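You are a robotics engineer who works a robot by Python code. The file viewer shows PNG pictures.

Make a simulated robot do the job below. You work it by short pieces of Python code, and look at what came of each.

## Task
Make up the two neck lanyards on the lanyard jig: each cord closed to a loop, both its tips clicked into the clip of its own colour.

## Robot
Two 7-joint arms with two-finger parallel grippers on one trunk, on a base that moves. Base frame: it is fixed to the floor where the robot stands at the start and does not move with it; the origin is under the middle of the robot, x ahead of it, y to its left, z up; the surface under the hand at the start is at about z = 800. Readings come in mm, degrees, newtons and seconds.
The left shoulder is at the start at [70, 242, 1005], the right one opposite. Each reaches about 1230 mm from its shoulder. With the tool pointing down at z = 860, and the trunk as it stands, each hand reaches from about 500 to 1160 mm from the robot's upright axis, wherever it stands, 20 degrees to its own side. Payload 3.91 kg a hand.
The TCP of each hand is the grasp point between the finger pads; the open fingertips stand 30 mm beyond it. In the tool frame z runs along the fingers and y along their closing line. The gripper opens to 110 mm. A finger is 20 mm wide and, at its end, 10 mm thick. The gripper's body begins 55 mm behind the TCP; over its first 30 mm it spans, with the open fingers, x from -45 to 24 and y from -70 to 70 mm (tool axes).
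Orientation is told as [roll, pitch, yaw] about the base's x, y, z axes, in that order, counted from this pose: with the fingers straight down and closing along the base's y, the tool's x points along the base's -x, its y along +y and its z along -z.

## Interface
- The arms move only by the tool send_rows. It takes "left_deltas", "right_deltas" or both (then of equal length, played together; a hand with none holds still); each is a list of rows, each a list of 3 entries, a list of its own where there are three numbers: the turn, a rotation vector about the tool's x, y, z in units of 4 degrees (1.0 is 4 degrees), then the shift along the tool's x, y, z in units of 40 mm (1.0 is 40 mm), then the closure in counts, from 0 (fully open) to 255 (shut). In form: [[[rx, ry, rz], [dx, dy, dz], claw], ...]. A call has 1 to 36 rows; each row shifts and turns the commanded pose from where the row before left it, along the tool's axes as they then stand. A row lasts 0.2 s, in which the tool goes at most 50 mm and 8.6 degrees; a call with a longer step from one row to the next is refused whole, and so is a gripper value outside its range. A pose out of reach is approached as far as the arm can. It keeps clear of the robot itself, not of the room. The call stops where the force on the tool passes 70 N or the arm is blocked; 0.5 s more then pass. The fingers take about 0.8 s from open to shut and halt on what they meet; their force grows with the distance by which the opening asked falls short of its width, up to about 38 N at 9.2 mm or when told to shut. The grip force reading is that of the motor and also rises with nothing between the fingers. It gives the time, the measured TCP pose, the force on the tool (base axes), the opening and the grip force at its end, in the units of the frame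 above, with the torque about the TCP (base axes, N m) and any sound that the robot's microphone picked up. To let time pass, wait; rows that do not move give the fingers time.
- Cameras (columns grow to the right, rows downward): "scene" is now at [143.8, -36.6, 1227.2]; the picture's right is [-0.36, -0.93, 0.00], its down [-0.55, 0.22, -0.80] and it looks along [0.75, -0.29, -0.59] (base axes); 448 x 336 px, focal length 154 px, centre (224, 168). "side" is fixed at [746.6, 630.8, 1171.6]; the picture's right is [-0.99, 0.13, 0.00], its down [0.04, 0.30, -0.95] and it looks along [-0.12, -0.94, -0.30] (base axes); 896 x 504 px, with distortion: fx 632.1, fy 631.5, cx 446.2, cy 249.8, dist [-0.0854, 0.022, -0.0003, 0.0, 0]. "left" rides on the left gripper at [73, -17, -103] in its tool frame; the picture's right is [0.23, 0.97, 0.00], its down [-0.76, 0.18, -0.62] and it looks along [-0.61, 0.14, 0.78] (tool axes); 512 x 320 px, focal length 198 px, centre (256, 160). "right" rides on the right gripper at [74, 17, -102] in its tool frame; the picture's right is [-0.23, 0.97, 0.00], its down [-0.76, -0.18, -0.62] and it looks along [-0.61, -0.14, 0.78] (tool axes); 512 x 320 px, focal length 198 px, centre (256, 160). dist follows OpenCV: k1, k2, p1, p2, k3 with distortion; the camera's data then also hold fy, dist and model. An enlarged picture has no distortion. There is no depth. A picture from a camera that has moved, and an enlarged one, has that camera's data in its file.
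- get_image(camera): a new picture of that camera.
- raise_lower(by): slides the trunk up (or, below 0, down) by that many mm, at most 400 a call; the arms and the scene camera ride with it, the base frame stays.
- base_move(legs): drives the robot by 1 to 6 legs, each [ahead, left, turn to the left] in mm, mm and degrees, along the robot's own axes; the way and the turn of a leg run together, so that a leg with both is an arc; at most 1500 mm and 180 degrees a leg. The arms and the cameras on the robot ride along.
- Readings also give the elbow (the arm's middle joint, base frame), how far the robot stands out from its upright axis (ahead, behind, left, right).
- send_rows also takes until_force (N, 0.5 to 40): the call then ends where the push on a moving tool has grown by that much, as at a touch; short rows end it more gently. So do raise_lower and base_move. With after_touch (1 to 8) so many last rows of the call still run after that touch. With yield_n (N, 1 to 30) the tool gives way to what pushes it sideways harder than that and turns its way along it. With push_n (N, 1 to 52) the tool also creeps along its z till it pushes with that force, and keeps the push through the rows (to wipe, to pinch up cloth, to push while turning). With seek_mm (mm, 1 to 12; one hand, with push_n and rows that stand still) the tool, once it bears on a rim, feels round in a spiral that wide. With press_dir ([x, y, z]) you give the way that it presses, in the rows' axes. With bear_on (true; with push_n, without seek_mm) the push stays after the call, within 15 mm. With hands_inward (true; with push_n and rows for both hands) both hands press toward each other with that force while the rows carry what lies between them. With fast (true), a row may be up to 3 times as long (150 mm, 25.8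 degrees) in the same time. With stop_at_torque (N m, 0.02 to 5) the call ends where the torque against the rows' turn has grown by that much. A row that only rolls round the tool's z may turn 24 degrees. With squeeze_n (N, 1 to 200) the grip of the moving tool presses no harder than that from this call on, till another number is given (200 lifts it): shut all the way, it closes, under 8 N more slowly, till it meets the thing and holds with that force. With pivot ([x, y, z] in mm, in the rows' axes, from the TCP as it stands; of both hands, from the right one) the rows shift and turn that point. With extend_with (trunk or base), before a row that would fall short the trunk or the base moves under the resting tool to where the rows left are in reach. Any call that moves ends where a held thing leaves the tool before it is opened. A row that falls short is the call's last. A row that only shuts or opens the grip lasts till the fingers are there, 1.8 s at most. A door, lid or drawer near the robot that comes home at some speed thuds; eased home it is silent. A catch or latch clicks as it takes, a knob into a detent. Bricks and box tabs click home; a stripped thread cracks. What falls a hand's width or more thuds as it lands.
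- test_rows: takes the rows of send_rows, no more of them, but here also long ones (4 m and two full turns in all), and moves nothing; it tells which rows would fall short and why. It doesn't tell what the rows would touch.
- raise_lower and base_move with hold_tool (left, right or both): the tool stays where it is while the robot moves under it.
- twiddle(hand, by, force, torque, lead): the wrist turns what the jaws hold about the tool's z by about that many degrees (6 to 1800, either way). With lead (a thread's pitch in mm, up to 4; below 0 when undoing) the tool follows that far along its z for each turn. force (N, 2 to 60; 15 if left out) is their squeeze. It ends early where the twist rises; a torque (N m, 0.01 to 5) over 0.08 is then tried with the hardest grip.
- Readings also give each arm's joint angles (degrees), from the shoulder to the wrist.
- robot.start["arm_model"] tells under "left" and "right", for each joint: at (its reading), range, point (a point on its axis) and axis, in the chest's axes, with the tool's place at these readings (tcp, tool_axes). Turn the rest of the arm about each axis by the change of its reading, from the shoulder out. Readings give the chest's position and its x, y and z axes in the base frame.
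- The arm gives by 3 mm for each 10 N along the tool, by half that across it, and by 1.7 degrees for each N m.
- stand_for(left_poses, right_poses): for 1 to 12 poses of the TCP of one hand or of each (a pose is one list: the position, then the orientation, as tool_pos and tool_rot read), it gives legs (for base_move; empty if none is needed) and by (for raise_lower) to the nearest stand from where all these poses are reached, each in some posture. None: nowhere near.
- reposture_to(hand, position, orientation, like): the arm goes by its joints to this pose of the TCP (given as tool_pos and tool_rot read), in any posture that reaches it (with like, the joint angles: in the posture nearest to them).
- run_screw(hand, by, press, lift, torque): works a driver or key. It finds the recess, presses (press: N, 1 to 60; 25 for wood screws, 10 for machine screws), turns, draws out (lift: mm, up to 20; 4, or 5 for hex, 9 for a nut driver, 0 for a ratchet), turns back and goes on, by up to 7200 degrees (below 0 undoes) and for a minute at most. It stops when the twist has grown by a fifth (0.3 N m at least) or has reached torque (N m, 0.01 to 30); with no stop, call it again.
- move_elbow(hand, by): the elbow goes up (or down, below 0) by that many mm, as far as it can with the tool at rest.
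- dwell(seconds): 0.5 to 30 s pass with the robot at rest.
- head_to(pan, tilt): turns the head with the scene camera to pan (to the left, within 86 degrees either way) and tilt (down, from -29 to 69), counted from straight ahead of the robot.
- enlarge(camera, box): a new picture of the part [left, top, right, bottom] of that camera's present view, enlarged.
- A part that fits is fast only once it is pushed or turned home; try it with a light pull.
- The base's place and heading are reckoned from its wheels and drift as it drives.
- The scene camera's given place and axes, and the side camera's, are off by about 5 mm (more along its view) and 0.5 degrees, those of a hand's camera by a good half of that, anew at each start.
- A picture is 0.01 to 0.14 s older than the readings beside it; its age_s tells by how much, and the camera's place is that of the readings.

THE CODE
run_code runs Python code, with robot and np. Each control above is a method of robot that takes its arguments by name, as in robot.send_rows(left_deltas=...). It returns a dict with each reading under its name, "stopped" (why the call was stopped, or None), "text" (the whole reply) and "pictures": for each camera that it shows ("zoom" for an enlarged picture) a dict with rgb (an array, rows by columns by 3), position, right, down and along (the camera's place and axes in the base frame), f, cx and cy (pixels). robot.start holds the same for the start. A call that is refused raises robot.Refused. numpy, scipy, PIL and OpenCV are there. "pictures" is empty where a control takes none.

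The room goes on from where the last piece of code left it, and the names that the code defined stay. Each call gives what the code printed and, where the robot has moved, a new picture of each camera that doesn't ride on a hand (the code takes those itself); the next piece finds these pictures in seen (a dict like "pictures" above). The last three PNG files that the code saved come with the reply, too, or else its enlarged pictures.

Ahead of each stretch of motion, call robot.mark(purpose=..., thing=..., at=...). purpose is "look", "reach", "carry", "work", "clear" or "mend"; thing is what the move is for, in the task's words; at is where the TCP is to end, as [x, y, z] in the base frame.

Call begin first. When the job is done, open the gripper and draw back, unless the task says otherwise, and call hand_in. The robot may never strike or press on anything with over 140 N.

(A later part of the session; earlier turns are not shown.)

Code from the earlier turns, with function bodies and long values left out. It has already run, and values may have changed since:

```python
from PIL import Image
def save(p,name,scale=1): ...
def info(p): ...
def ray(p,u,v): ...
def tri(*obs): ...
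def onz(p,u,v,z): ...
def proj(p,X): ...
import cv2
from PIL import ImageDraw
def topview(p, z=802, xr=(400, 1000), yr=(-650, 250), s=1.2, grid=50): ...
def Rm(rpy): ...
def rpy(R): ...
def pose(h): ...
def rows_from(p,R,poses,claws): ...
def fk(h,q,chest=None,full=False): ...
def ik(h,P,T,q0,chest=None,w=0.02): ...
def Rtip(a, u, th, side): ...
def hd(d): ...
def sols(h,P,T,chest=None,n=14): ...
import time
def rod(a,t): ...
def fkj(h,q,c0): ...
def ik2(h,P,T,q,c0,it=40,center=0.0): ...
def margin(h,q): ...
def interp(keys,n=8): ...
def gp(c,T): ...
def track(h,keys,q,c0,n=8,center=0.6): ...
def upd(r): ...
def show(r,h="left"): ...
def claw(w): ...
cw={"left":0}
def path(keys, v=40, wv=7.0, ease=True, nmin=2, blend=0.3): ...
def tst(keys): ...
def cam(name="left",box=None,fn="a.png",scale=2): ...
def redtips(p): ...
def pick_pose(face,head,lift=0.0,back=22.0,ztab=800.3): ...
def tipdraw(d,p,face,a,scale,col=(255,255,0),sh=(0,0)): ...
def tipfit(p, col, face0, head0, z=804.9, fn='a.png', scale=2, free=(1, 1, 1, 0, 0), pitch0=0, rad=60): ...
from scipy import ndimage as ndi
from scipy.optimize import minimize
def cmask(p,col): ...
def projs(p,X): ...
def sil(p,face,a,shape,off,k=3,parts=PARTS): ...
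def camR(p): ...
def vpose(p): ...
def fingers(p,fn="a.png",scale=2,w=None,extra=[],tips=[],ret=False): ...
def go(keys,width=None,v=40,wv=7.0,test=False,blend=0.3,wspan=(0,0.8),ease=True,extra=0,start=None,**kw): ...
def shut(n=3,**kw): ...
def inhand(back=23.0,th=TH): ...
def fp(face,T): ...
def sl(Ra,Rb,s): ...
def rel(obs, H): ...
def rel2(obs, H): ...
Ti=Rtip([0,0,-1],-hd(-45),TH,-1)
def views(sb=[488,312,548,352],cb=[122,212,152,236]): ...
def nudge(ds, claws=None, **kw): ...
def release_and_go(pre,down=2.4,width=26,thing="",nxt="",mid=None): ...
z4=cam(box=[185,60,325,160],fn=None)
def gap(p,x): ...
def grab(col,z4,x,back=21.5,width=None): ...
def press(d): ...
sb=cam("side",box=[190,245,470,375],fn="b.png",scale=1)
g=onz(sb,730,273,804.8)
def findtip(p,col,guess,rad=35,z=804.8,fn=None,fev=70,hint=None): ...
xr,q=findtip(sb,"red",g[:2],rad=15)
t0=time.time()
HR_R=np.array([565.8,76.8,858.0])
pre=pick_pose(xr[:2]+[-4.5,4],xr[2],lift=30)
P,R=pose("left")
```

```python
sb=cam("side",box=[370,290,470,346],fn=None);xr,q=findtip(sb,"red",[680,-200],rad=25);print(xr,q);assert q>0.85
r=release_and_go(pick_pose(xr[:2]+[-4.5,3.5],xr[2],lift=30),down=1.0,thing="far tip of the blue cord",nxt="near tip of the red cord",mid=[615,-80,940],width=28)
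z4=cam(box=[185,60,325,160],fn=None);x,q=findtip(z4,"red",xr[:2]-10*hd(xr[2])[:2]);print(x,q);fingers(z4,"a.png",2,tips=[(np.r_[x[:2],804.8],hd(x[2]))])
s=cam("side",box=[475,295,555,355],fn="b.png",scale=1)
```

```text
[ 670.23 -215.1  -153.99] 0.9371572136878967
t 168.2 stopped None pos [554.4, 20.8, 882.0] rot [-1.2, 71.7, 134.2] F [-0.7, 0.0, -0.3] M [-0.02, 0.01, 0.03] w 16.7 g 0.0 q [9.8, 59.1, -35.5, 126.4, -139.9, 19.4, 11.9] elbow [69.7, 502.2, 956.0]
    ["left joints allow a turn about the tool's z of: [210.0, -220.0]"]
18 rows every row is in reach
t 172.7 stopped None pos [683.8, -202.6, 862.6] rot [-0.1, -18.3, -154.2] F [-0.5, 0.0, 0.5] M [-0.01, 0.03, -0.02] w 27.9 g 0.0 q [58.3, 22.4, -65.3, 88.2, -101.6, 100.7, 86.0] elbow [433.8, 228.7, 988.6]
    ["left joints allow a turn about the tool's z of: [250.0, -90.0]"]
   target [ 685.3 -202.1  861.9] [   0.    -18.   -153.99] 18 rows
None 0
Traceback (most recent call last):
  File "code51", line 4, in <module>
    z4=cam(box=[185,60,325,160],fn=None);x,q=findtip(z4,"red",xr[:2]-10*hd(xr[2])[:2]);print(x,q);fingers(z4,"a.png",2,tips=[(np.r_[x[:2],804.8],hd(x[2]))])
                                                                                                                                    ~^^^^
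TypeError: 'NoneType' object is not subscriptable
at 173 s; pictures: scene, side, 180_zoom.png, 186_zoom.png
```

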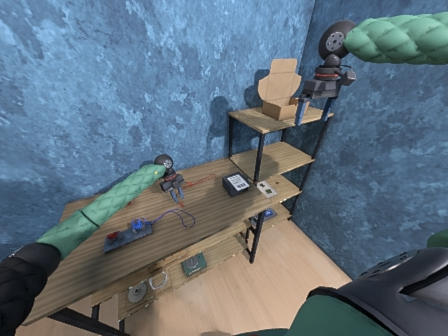

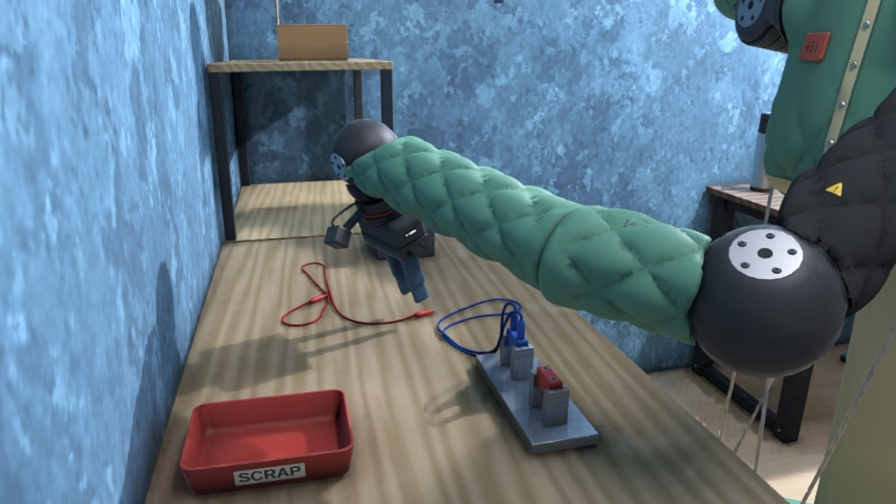

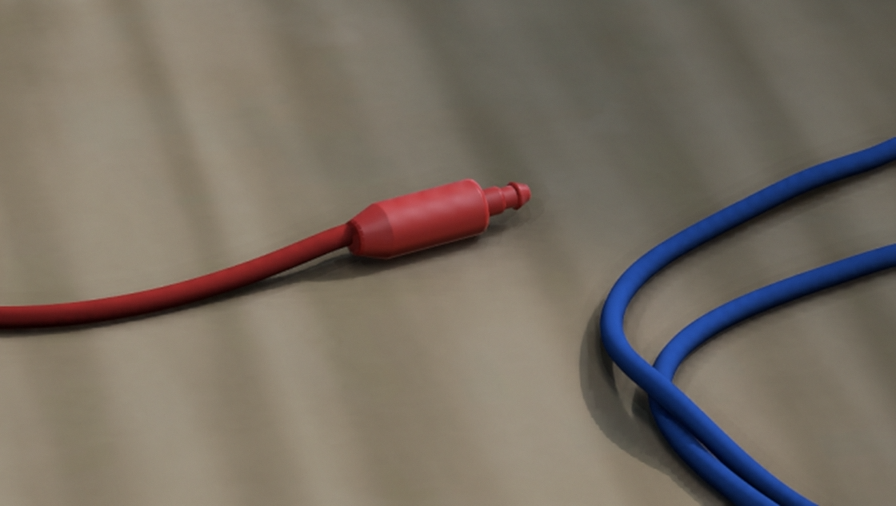

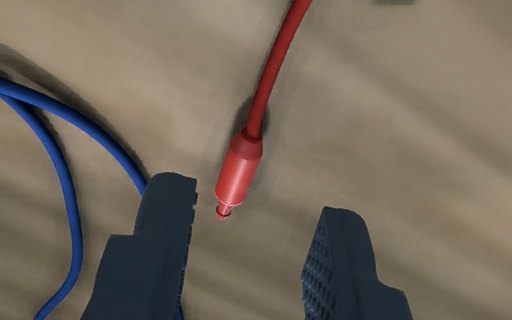

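```python
def cmask(p,col):
    a_=p["rgb"].astype(np.float32)
    if col=="blue": return np.clip(((a_[...,2]-0.5*(a_[...,0]+a_[...,1]))/(a_.mean(2)+8)-0.1)/0.5,0,1)
    return np.clip(((a_[...,0]-a_[...,1])/(a_[...,0]+10)-0.18)/0.16,0,1)
z4=cam(box=[185,60,325,160],fn=None);x,q=findtip(z4,"red",xr[:2]-10*hd(xr[2])[:2]);print(x,q)
fingers(z4,"c.png",2,tips=[(np.r_[x[:2],804.8],hd(x[2]))])
assert q>0.88
res=grab("red",z4,x,back=21.3)
```

```text
[ 648.88 -212.37 -156.08] 0.9944326877593994
t 177.4 stopped None pos [669.5, -202.8, 838.1] rot [0.0, -18.0, -155.8] F [-0.4, 0.1, -0.1] M [0.0, 0.01, -0.01] w 27.9 g 0.0 q [56.8, 22.8, -66.5, 89.1, -103.0, 99.2, 84.7] elbow [427.8, 226.4, 975.6]
    ["left joints allow a turn about the tool's z of: [250.0, -90.0]"]
   target [ 668.1 -203.8  836.9] [   0.    -18.   -156.08] 5 rows
[ 643.22 -204.97 -159.53] 0.9736467599868774 (23.419887510283566, -6.974515010111523, -3.799216290999169, 805.6464643356139)
check
at 178 s; pictures: scene, side, c.png, a.png
```

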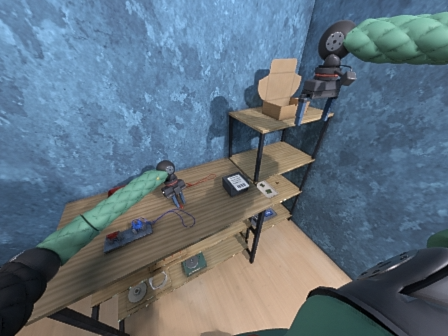

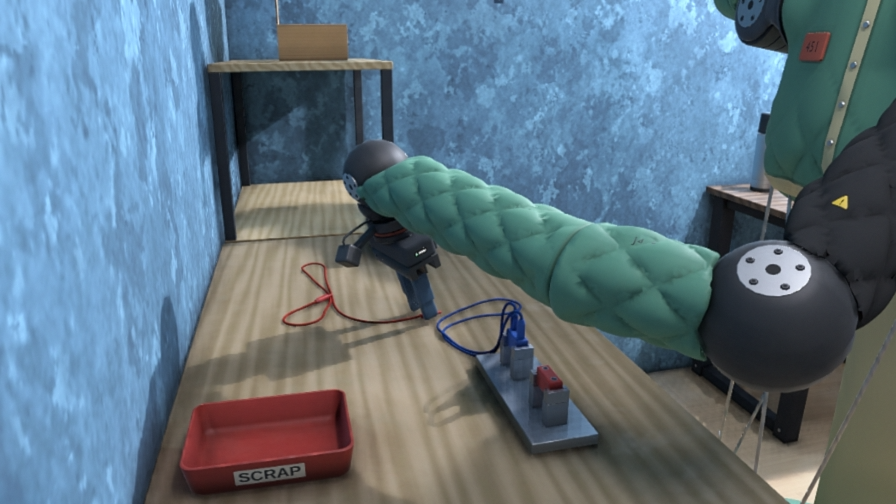

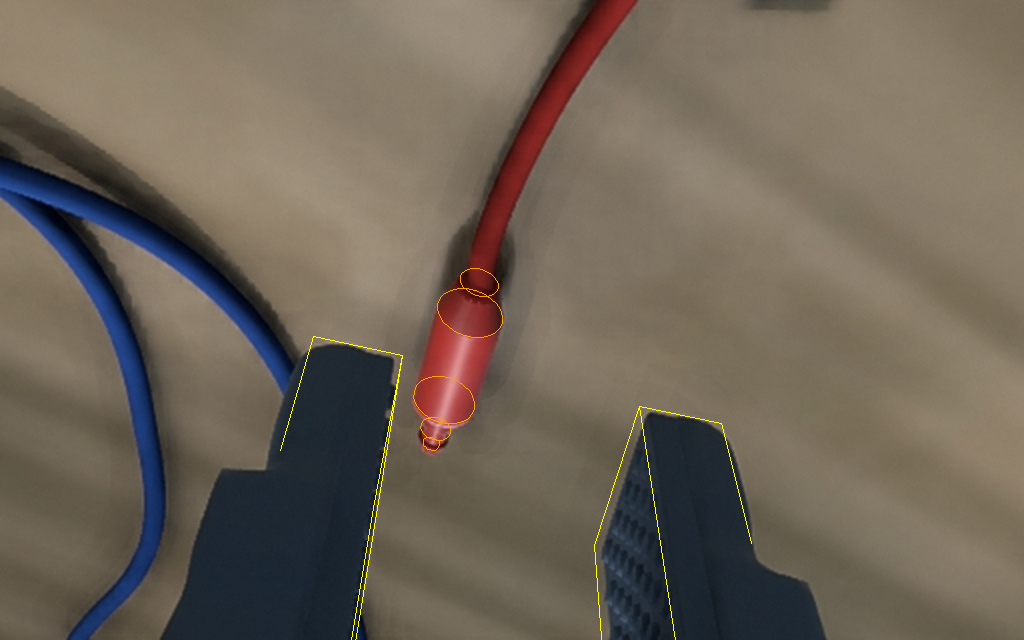

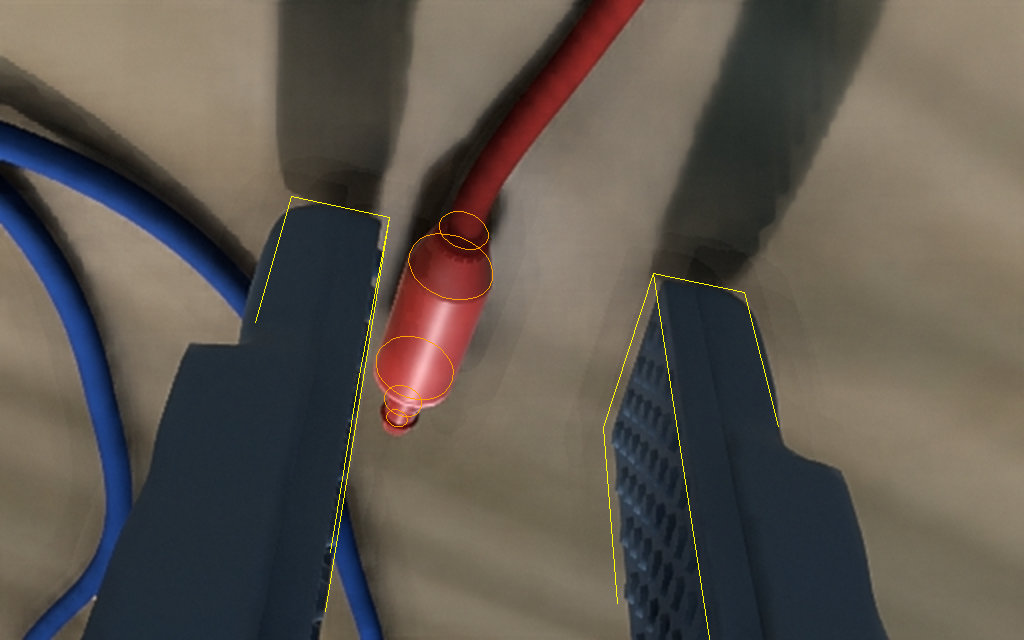

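```python
z5=cam(box=[170,75,320,185],fn=None);x5,q=findtip(z5,"red",[652,-202]);print(x5,q,gap(z5,x5))
fingers(z5,"a.png",2,tips=[(np.r_[x5[:2],804.8],hd(x5[2]))])
def near_blue(p):
    P,R=vpose(p);Cm=P+10*R[:,0]+30*R[:,2];a=-R[:,0].copy();a[2]=0;a/=np.linalg.norm(a);l=np.cross([0,0,1],a)
    m=cmask(p,"blue")>0.9;m&=p["rgb"][...,2]>100;vs,us=np.nonzero(m)
    Q=np.array([onz(p,u,v,802)-Cm for u,v in zip(us[::15],vs[::15])]);return np.c_[Q@a,Q@l]
Q=near_blue(z5)
for lo in range(-20,50,10):
    k=(Q[:,0]>lo)&(Q[:,0]<lo+10)
    if k.any(): print(lo,Q[k,1].max().round(1))
```

```text
[ 645.88 -223.22 -147.16] 0.9848223328590393 (28.452583950797802, 8.32054450011379, 8.562681332857409, 805.637066093226)
0 -42.3
10 -33.6
20 -28.2
30 -45.4
40 -44.7
at 180 s; pictures: a.png
```

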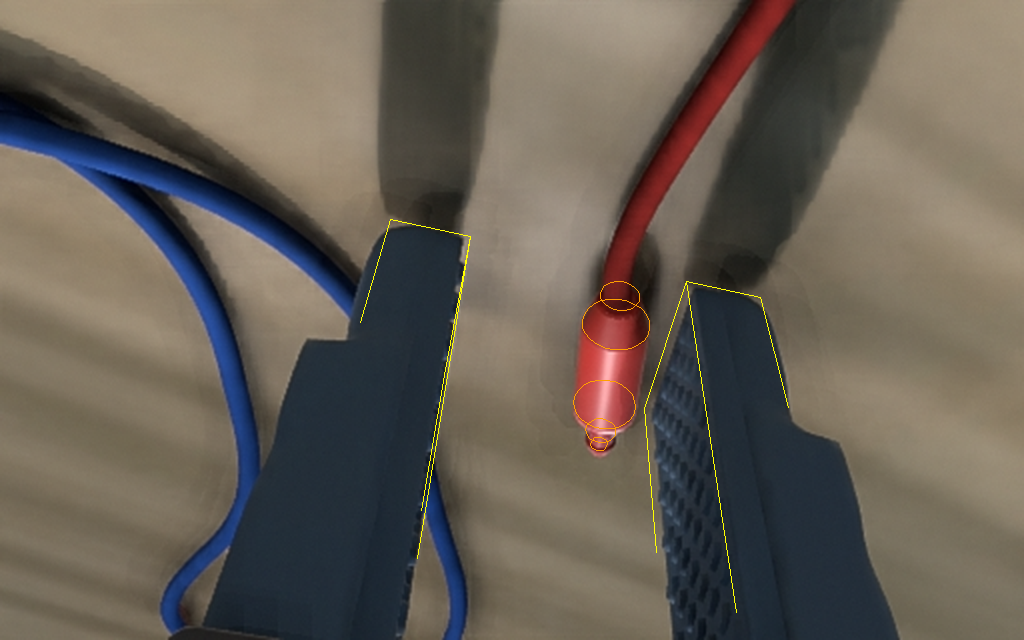

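```python
def look_tip(col,x,z=None):
    p=cam(box=[195,85,315,175],fn=None);P,R=vpose(p)
    if z=="touch": zt=(P+10*R[:,0]+30*R[:,2])[2]+4.5
    else: zt=804.8
    x2,q=findtip(p,col,x[:2]-10*hd(x[2])[:2],z=zt,rad=20,hint=x[2]);return p,x2,q,zt
def finish(col,x,back=21.0,wtrap=17):
    z5,x5,q,_=look_tip(col,x);g=gap(z5,x5);print(x5,q,g)
    if q<0.85 or abs(g[2])>30: fingers(z5,"a.png",2);print("check");return None
    P,R=vpose(z5);hh=x5[2]-0.5*g[2]
    c=x5[:2]-12*hd(x5[2])[:2]+12*hd(hh)[:2]
    k1=pick_pose(c,hh,lift=min(2.5,g[3]-800.3),back=back);k2=pick_pose(c,hh,lift=-0.5,back=back);k3=pick_pose(c,hh,lift=-3,back=back);k4=pick_pose(c,hh,lift=-5.5,back=back)
    ps=interp([(P,R),k1],2)+[k2,k3,k4];w0=cw["left"]
    r=upd(robot.send_rows(left_deltas=rows_from(P,R,ps,[w0,w0,claw(wtrap),claw(wtrap),claw(wtrap)]),until_force=2.5));cw["left"]=claw(wtrap)
    z6,x6,q,zt=look_tip(col,x5,"touch");g=gap(z6,x6)
    ok=r["stopped"] and q>0.7 and abs(g[0]-back)<7 and abs(g[1])<9
    if ok:
        P,R=vpose(z6);a=-R[:,0].copy();a[2]=0;a/=np.linalg.norm(a);e=g[0]-back
        if abs(e)<1.0: e=0
        d=R.T@(a*e+[0,0,0.3])/40
        r2=upd(robot.send_rows(left_deltas=[[[0,0,0],[float(v) for v in d],int(claw(12))],[[0,0,0],[0,0,0],255]]));cw["left"]=255
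    show(r);print(x6,q,g);fingers(z6,"a.png",2,w=r["left_width"],tips=[(np.r_[x6[:2],zt],hd(x6[2]))])
    if not ok: print("check");return None
    show(r2);z7=cam(box=[215,115,295,175],fn=None);P,R=vpose(z7);F,A=inhand(23);fingers(z7,"b.png",2,tips=[(P+R@F,R@A)]);return z7
z7=finish("red",x5)
s=cam("side",box=[395,290,465,335],fn="c.png",scale=1)
```

```text
[ 645.87 -223.21 -147.36] 0.9878467321395874 (28.45166675696699, 8.339899243258175, 8.365455585206291, 805.6406106721221)
t 184.5 stopped stopped in row 5 (left hand): the force on the tool changed by as much as was asked; the commanded pose now lies on the row's line, as far along as the tool got pos [666.0, -214.2, 832.3] rot [-0.2, -18.0, -151.8] F [0.3, 0.0, -0.1] M [0.01, 0.01, 0.0] w 17.0 g 0.1 q [56.1, 22.3, -66.2, 89.5, -103.6, 98.3, 89.2] elbow [422.6, 225.0, 971.0]
    ["left joints allow a turn about the tool's z of: [260.0, -90.0]", "stopped in row 5 (left hand): the force on the tool changed by as much as was asked; the commanded pose now lies on the row's line, as far along as the tool got"]
[ 648.33 -223.33 -147.13] 0.9795387983322144 (18.373982181357853, -0.25350373597225173, 4.565733519588633, 800.4476175151731)
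t 185.5 stopped None pos [666.8, -212.2, 831.3] rot [-0.3, -18.0, -151.8] F [0.1, -0.7, 0.9] M [-0.04, -0.03, -0.01] w 7.6 g 37.8 q [56.1, 22.3, -66.2, 89.1, -103.5, 98.3, 88.9] elbow [421.4, 221.7, 971.7]
    ["left joints allow a turn about the tool's z of: [260.0, -90.0]"]
at 187 s; pictures: scene, side, a.png, b.png, c.png
```

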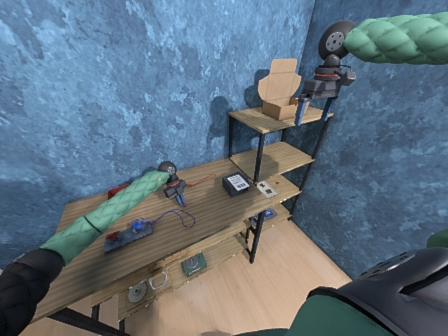

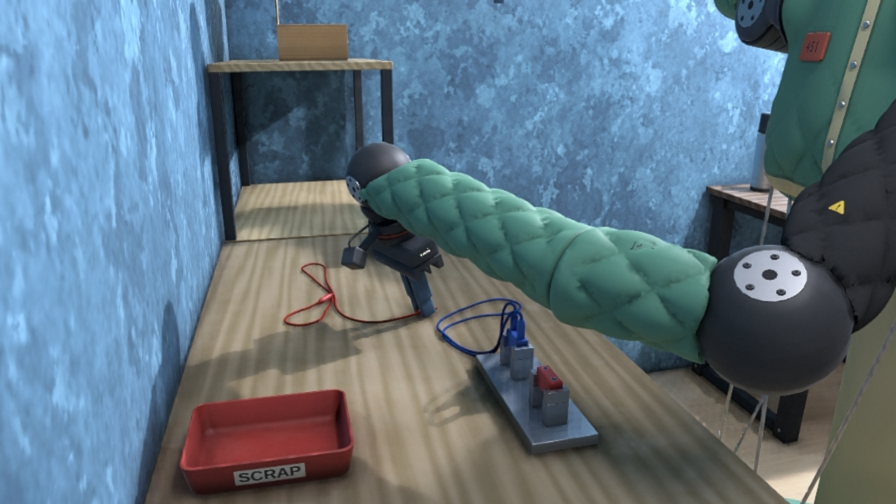

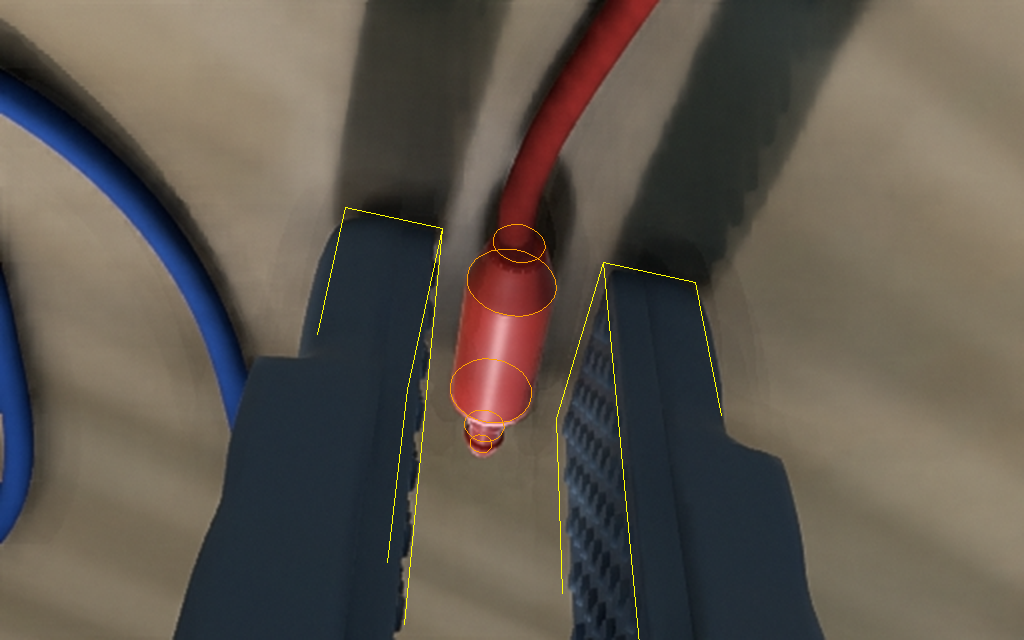

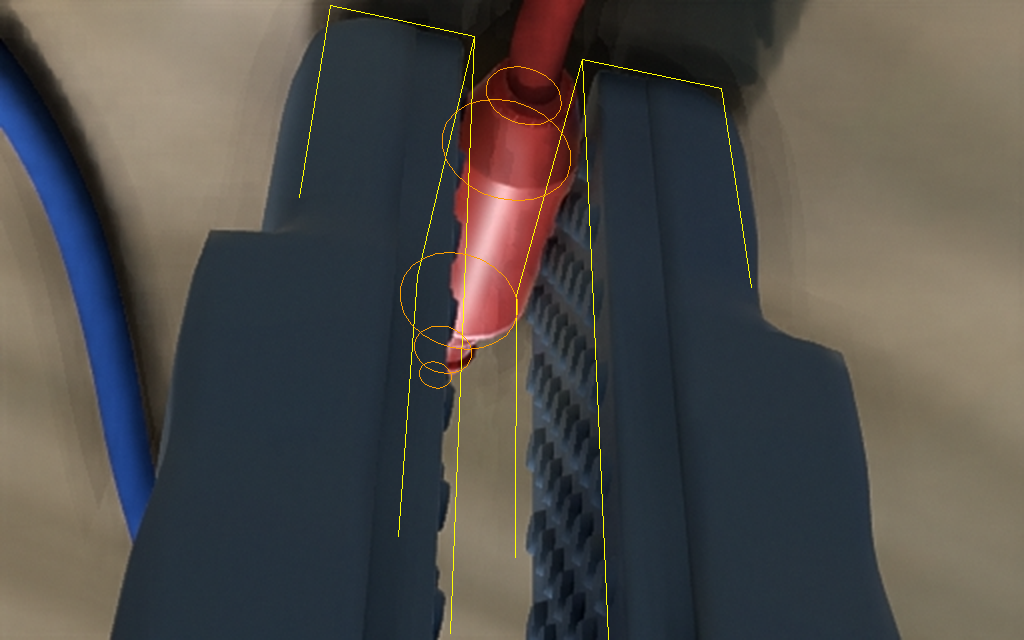

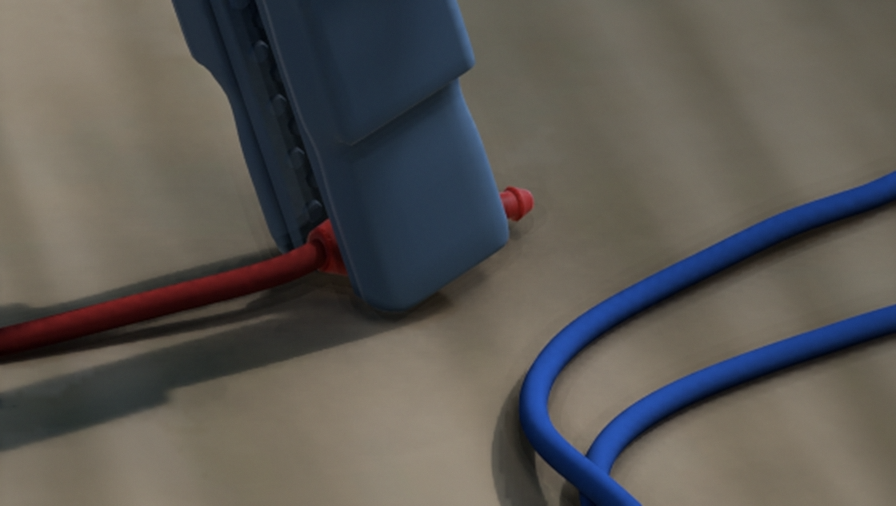

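```python
s=cam("side",box=[265,255,385,335],fn="a.png",scale=1)
c=cam("scene",box=[170,165,225,206],fn="b.png",scale=2)
```

```text
at 190 s; pictures: a.png, b.png
```

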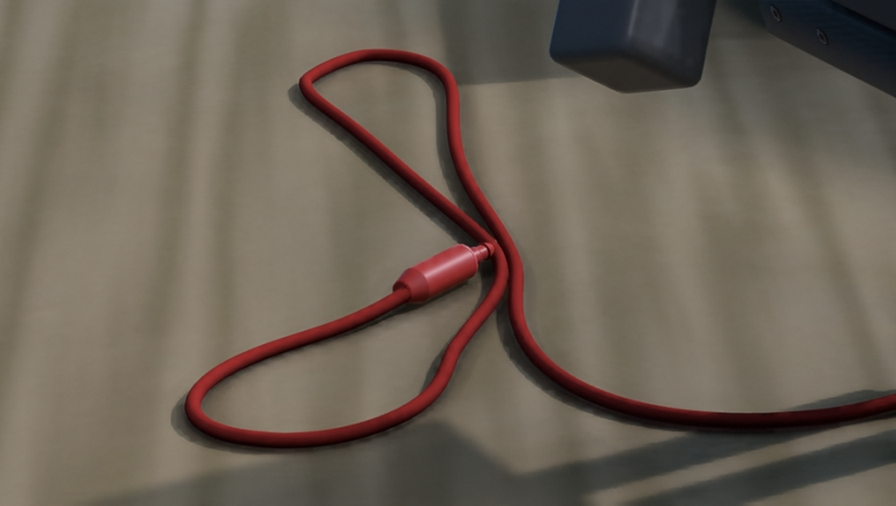

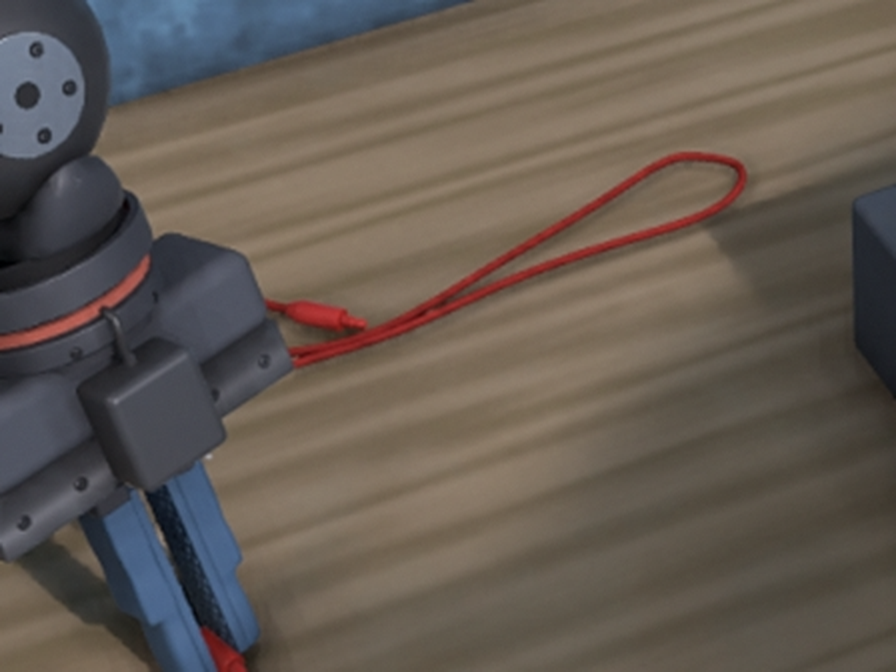

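```python
FT,AT=inhand(21.7);P,R=vpose(z7);f0=P+R@FT
keys=[fp(f0+[10,15,50],sl(R,Ti,0.05)),fp([690,-70,900],sl(R,Ti,0.35)),fp([660,55,905],sl(R,Ti,0.72)),fp([580,80,893],sl(R,Ti,0.96)),fp(HR_R+[0,0,17.5],Ti)]
go(keys,test=True,start=(P,R),v=30,wv=7)
robot.mark(purpose="carry",thing="near tip of the red cord",at=[float(v) for v in fp(HR_R,Ti)[0]])
r=go(keys,start=(P,R),v=30,wv=7)
SB=[518,348,578,388];CB=[98,222,128,246]
z8,s8,s9=views(sb=SB,cb=CB)
```

```text
20 rows every row is in reach
t 197.0 stopped None pos [549.2, 97.2, 895.7] rot [0.3, 72.2, 134.8] F [0.3, 0.3, -0.6] M [0.0, 0.02, 0.0] w 7.6 g 37.9 q [18.1, 73.7, -47.0, 125.1, -143.4, 5.5, 24.4] elbow [68.3, 564.7, 1082.5]
    ["left joints allow a turn about the tool's z of: [210.0, -220.0]"]
   target [546.6  96.  897. ] [  0.  72. 135.] 20 rows
face [568.22  79.28 873.09] [  0.55  72.29 135.13] axis [   0.15   -0.57 -100.  ]
at 198 s; pictures: scene, side, a.png, b.png, c.png
```

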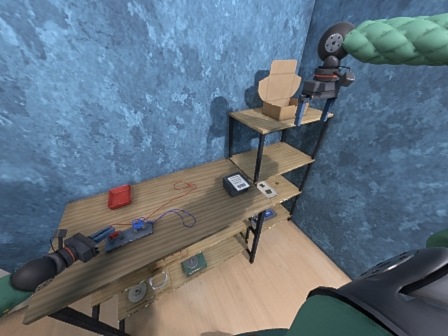

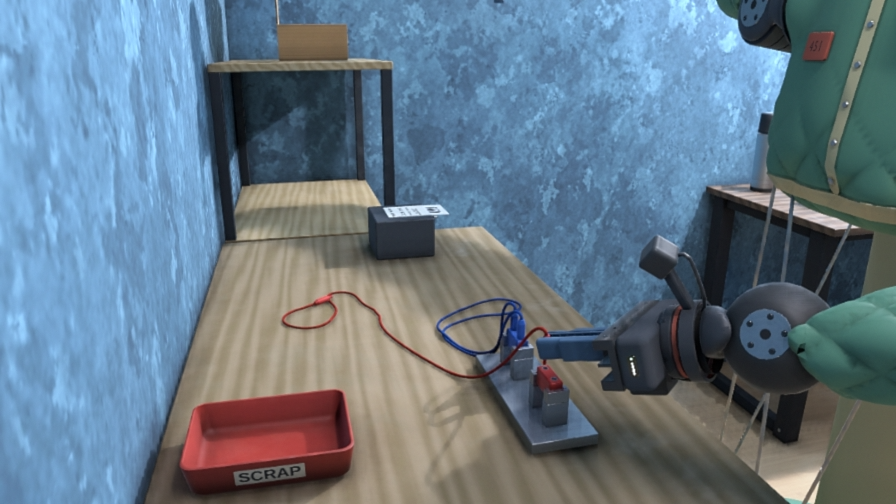

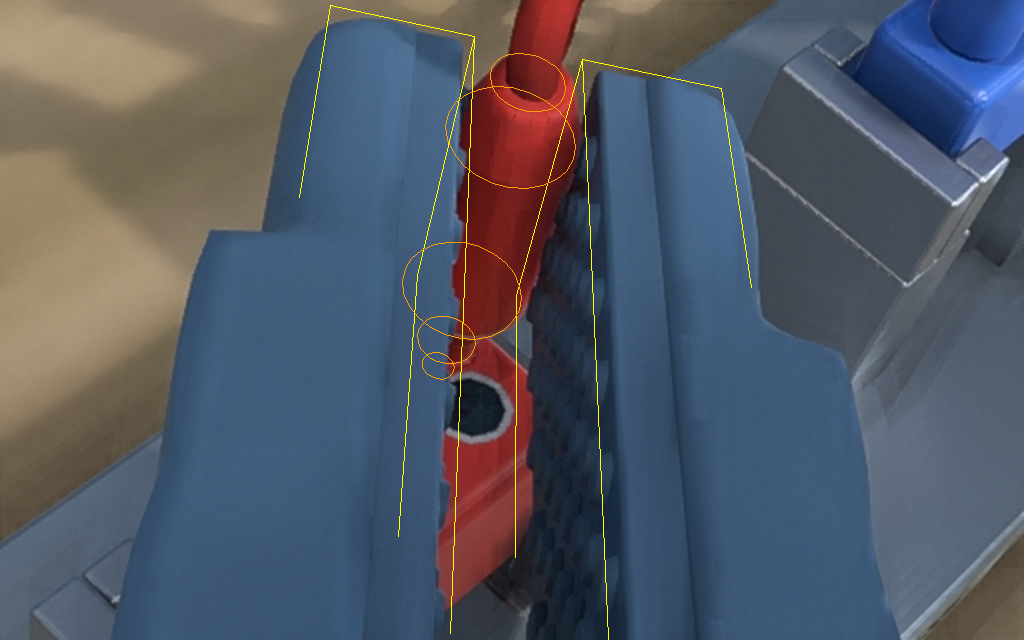

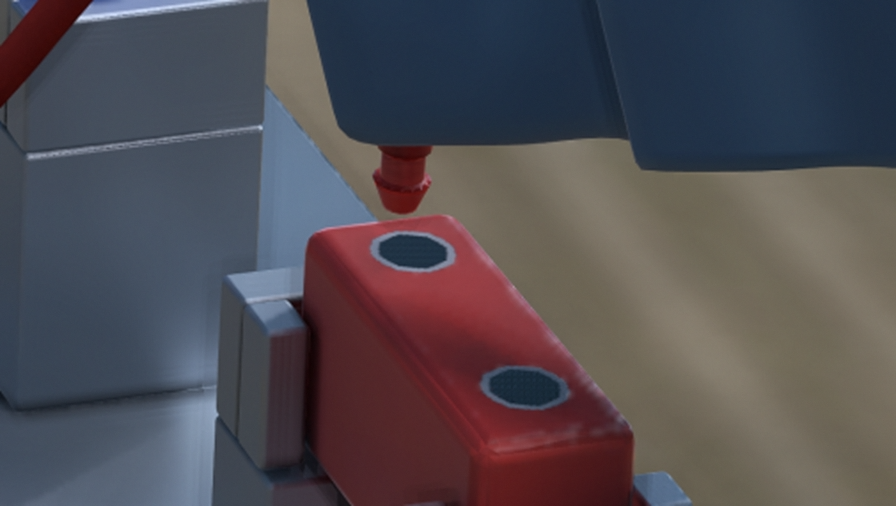

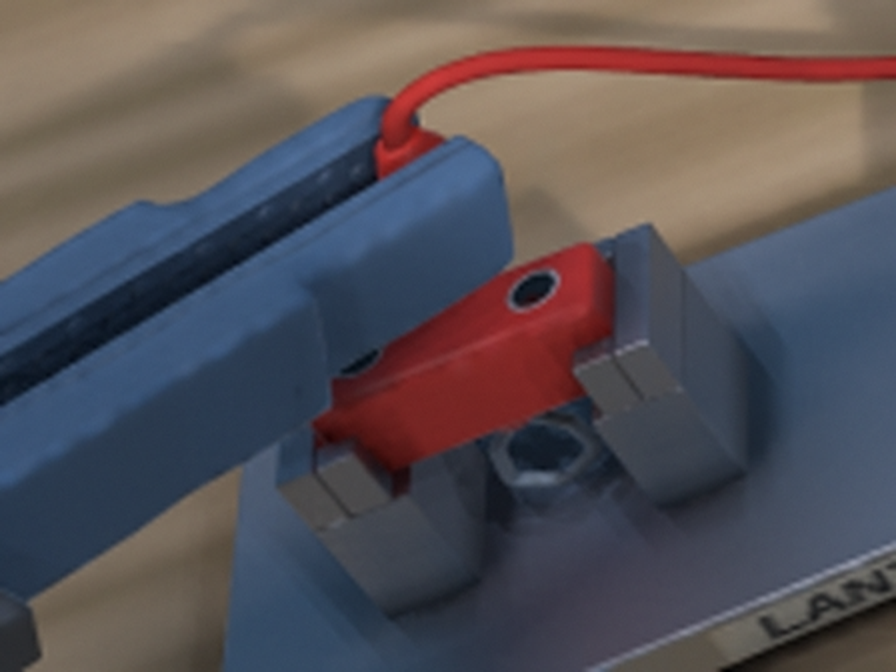

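```python
O1=(s8,(402,205),0,(413,252),1);O3=(s9,(399/2,141/2),33,(533/2,289/2),1);O2=(z8,(443/2,366/2),0,(471/2,408/2),1)
for o in([O1,O2],[O1,O3],[O1,O2,O3]): print(rel2(o,HR_R))
d=rel2([O1,O2,O3],HR_R)[0]
r=nudge([(-d+[0,0,2.0])*k for k in(0.4,0.4,0.2,0)])
z8,s8,s9=views(sb=SB,cb=CB)
```

```text
(array([1.97, 2.85, 5.87]), [array([-0.05,  0.04, -0.04]), array([ 0.05, -0.04,  0.04])])
(array([1.79, 3.29, 5.89]), [array([-0.32,  0.2 , -0.18]), array([ 0.32, -0.2 ,  0.18])])
(array([1.77, 3.18, 5.96]), [array([-0.32,  0.14, -0.08]), array([-0.05,  0.14, -0.11]), array([ 0.37, -0.28,  0.18])])
t 201.7 stopped None pos [548.6, 94.7, 892.6] rot [0.4, 72.2, 135.0] F [-0.2, 0.3, -0.2] M [0.01, -0.01, -0.01] w 7.6 g 38.1 q [17.3, 73.2, -46.4, 125.1, -143.8, 5.7, 24.4] elbow [67.1, 562.5, 1082.0]
    ["left joints allow a turn about the tool's z of: [210.0, -220.0]"]
face [567.62  77.04 868.54] [  0.85  72.25 135.35] axis [  -0.01   -0.63 -100.  ]
at 203 s; pictures: scene, side, a.png, b.png, c.png
```

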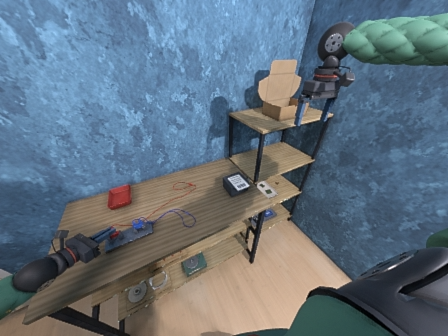

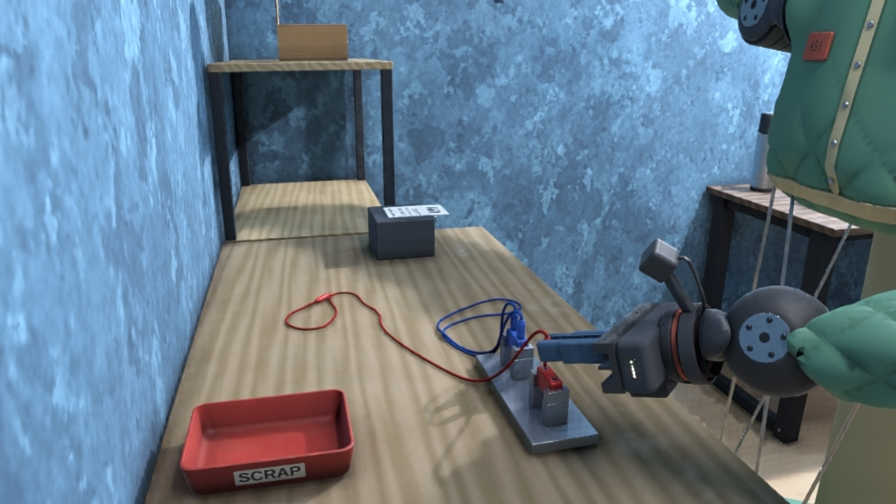

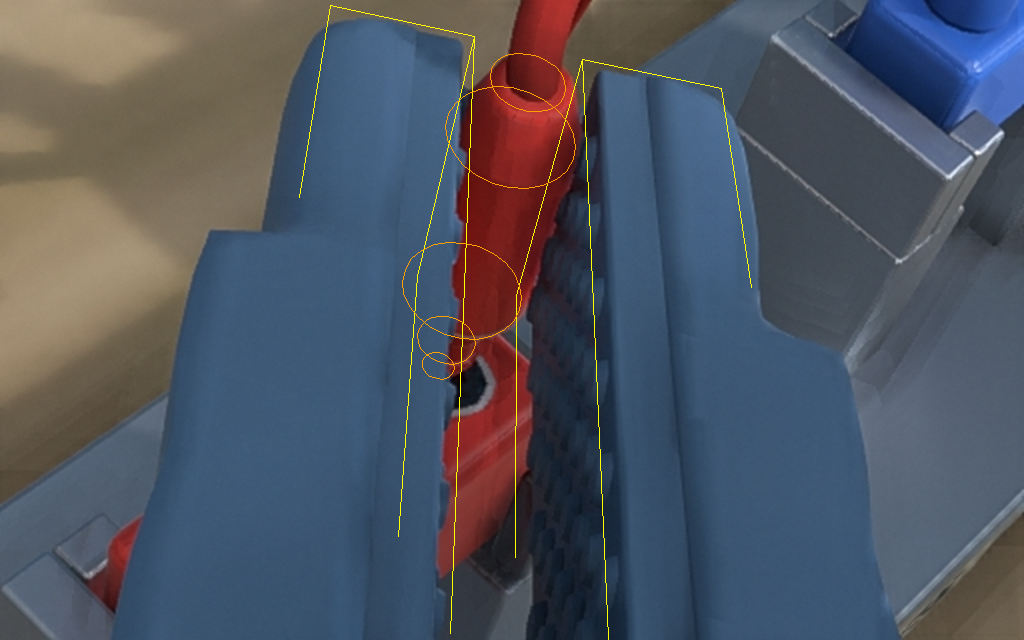

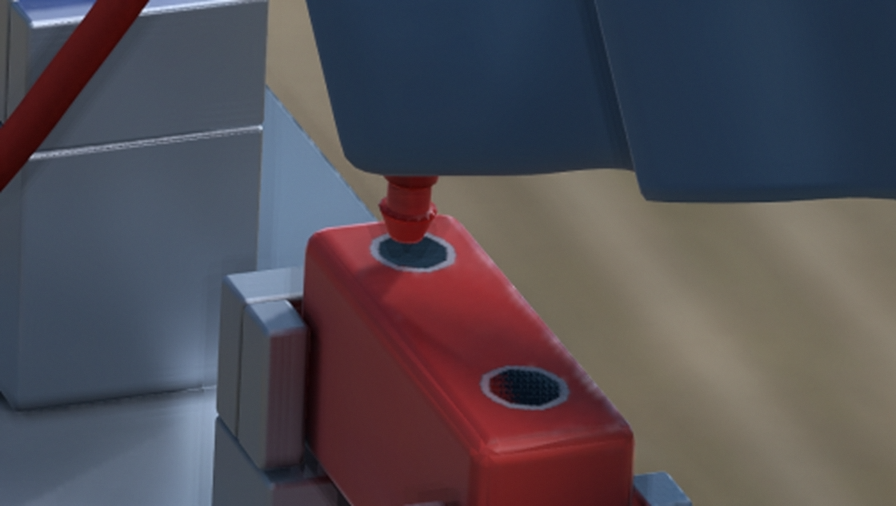

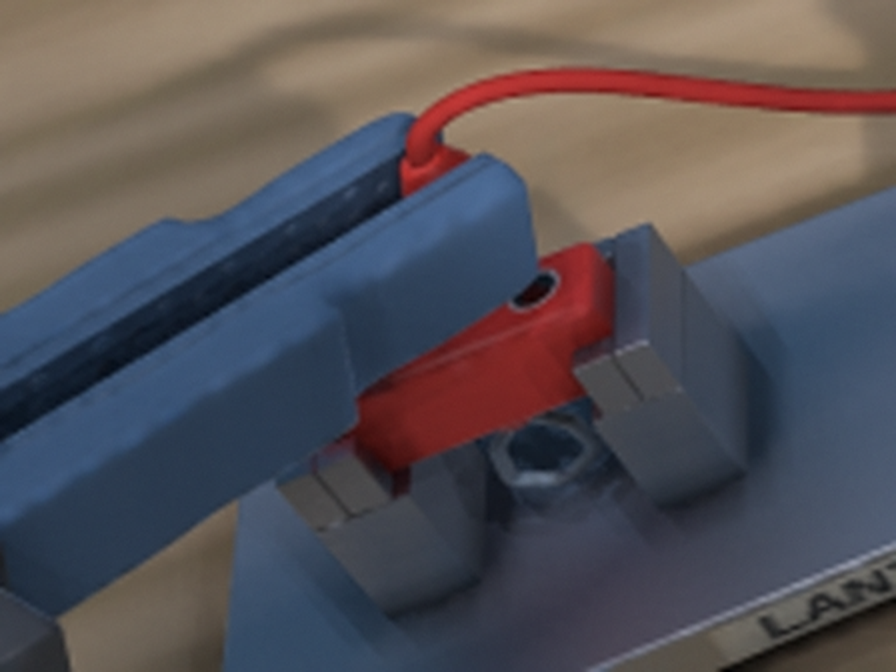

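```python
O1=(s8,(408,235),0,(413,252),1);O3=(s9,(423/2,159/2),33,(533/2,289/2),1);O2=(z8,(443/2,366/2),0,(453/2,382/2),1)
d,e=rel2([O1,O2,O3],HR_R);print(d,e)
assert np.hypot(d[0],d[1])<2.5
robot.mark(purpose="work",thing="near tip of the red cord: click it into the red clip",at=[548,94,881])
r=press(d)
z8,s8,s9=views(sb=SB,cb=CB)
```

```text
[0.54 1.29 2.17] [array([-0.32,  0.13, -0.06]), array([-0.08,  0.17, -0.14]), array([ 0.4, -0.3,  0.2])]
t 206.1 stopped None pos [549.1, 94.6, 878.3] rot [0.0, 72.8, 134.6] F [-0.5, 0.0, 12.4] M [-0.17, -0.2, -0.05] w 7.6 g 38.1 q [14.7, 71.9, -44.5, 123.9, -139.0, 4.7, 17.9] elbow [65.1, 558.2, 1063.8]
    ["left joints allow a turn about the tool's z of: [210.0, -210.0]", 'heard: snap']
face [567.02  76.21 856.45] [  0.1   72.91 134.67] axis [  1.08  -1.17 -99.99]
at 206 s; pictures: scene, side, a.png, b.png, c.png
```

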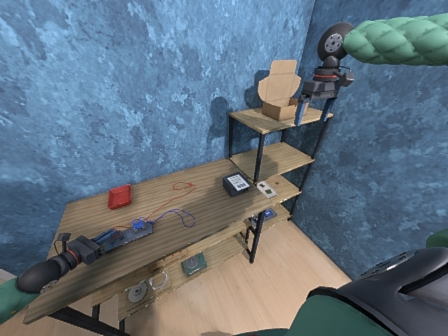

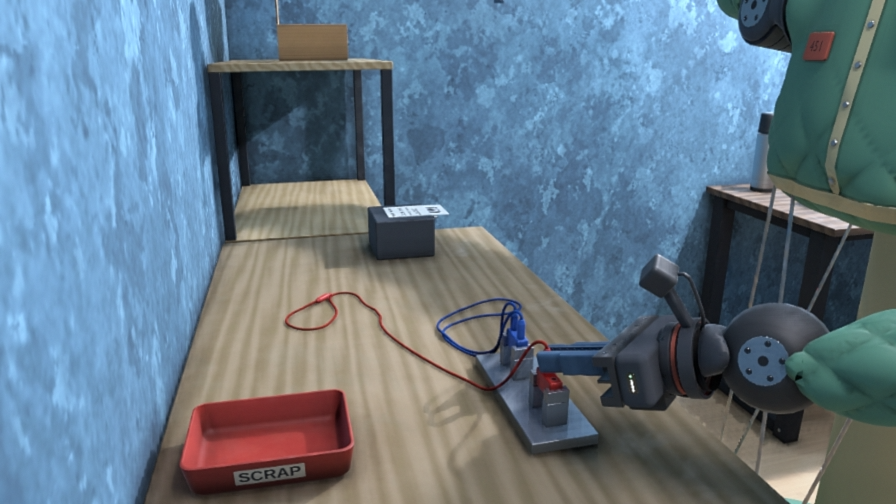

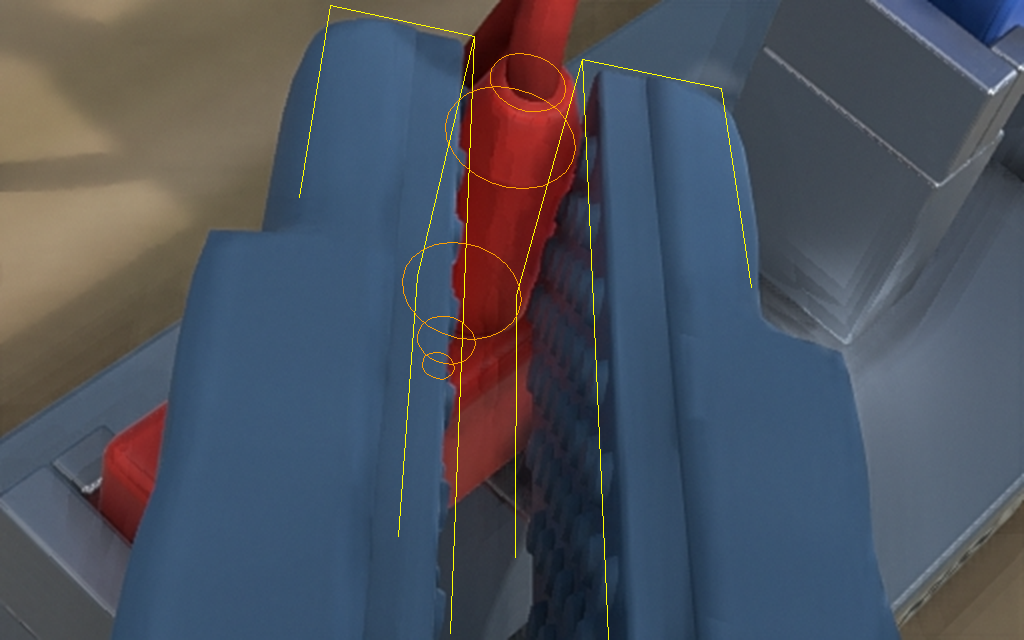

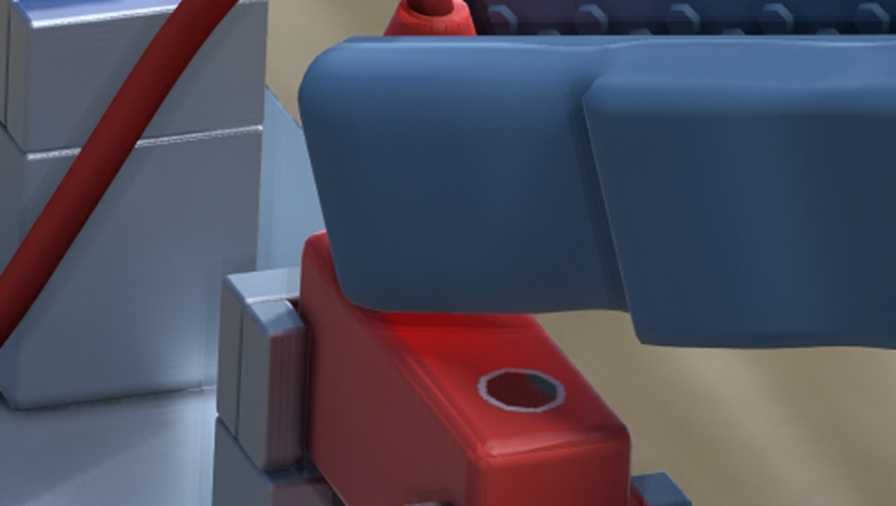

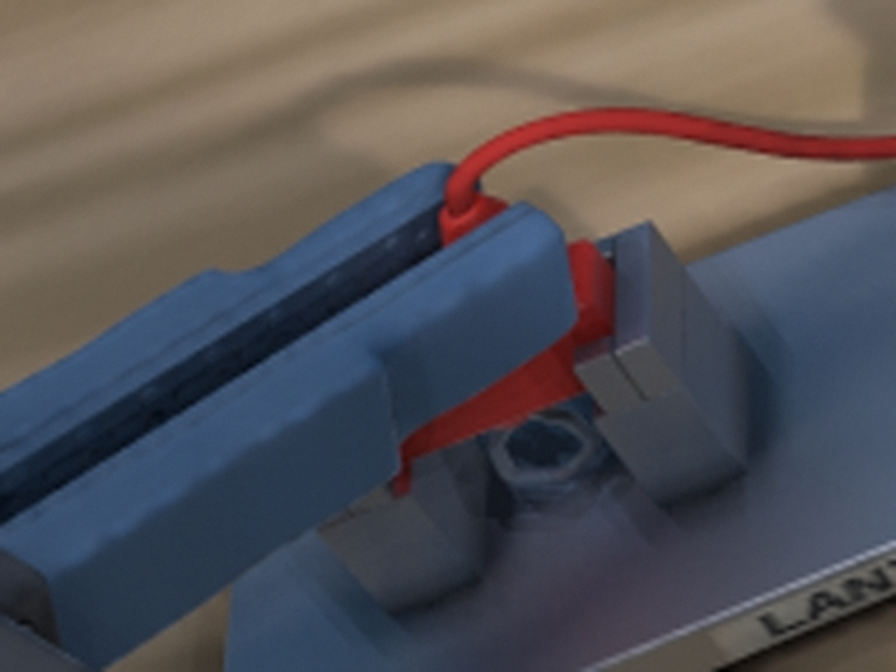

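```python
robot.mark(purpose="work",thing="near tip of the red cord: light pull to check it",at=[549,94.5,882])
r=nudge([[0,0,2.0],[0,0,2.0],[0,0,1.7],[0,0,0]])
s=cam("side",box=SB,fn="a.png",scale=1)
sb=cam("side",box=[275,275,395,345],fn="b.png",scale=1)
sc2=cam("scene",box=[163,170,208,204],fn="c.png",scale=2)
xr,q=findtip(sb,"red",[815,-280],rad=30);print(xr,q)
```

```text
t 206.9 stopped None pos [549.5, 94.1, 878.8] rot [0.6, 71.9, 135.0] F [-2.7, 0.1, -1.0] M [0.02, 0.1, -0.06] w 7.6 g 38.5 q [15.4, 72.1, -45.0, 124.3, -138.5, 5.8, 17.9] elbow [67.1, 556.1, 1067.8]
    ["left joints allow a turn about the tool's z of: [210.0, -210.0]"]
[ 812.91 -297.43 -130.88] 0.9859463572502136
at 207 s; pictures: scene, side, a.png, b.png, c.png
```

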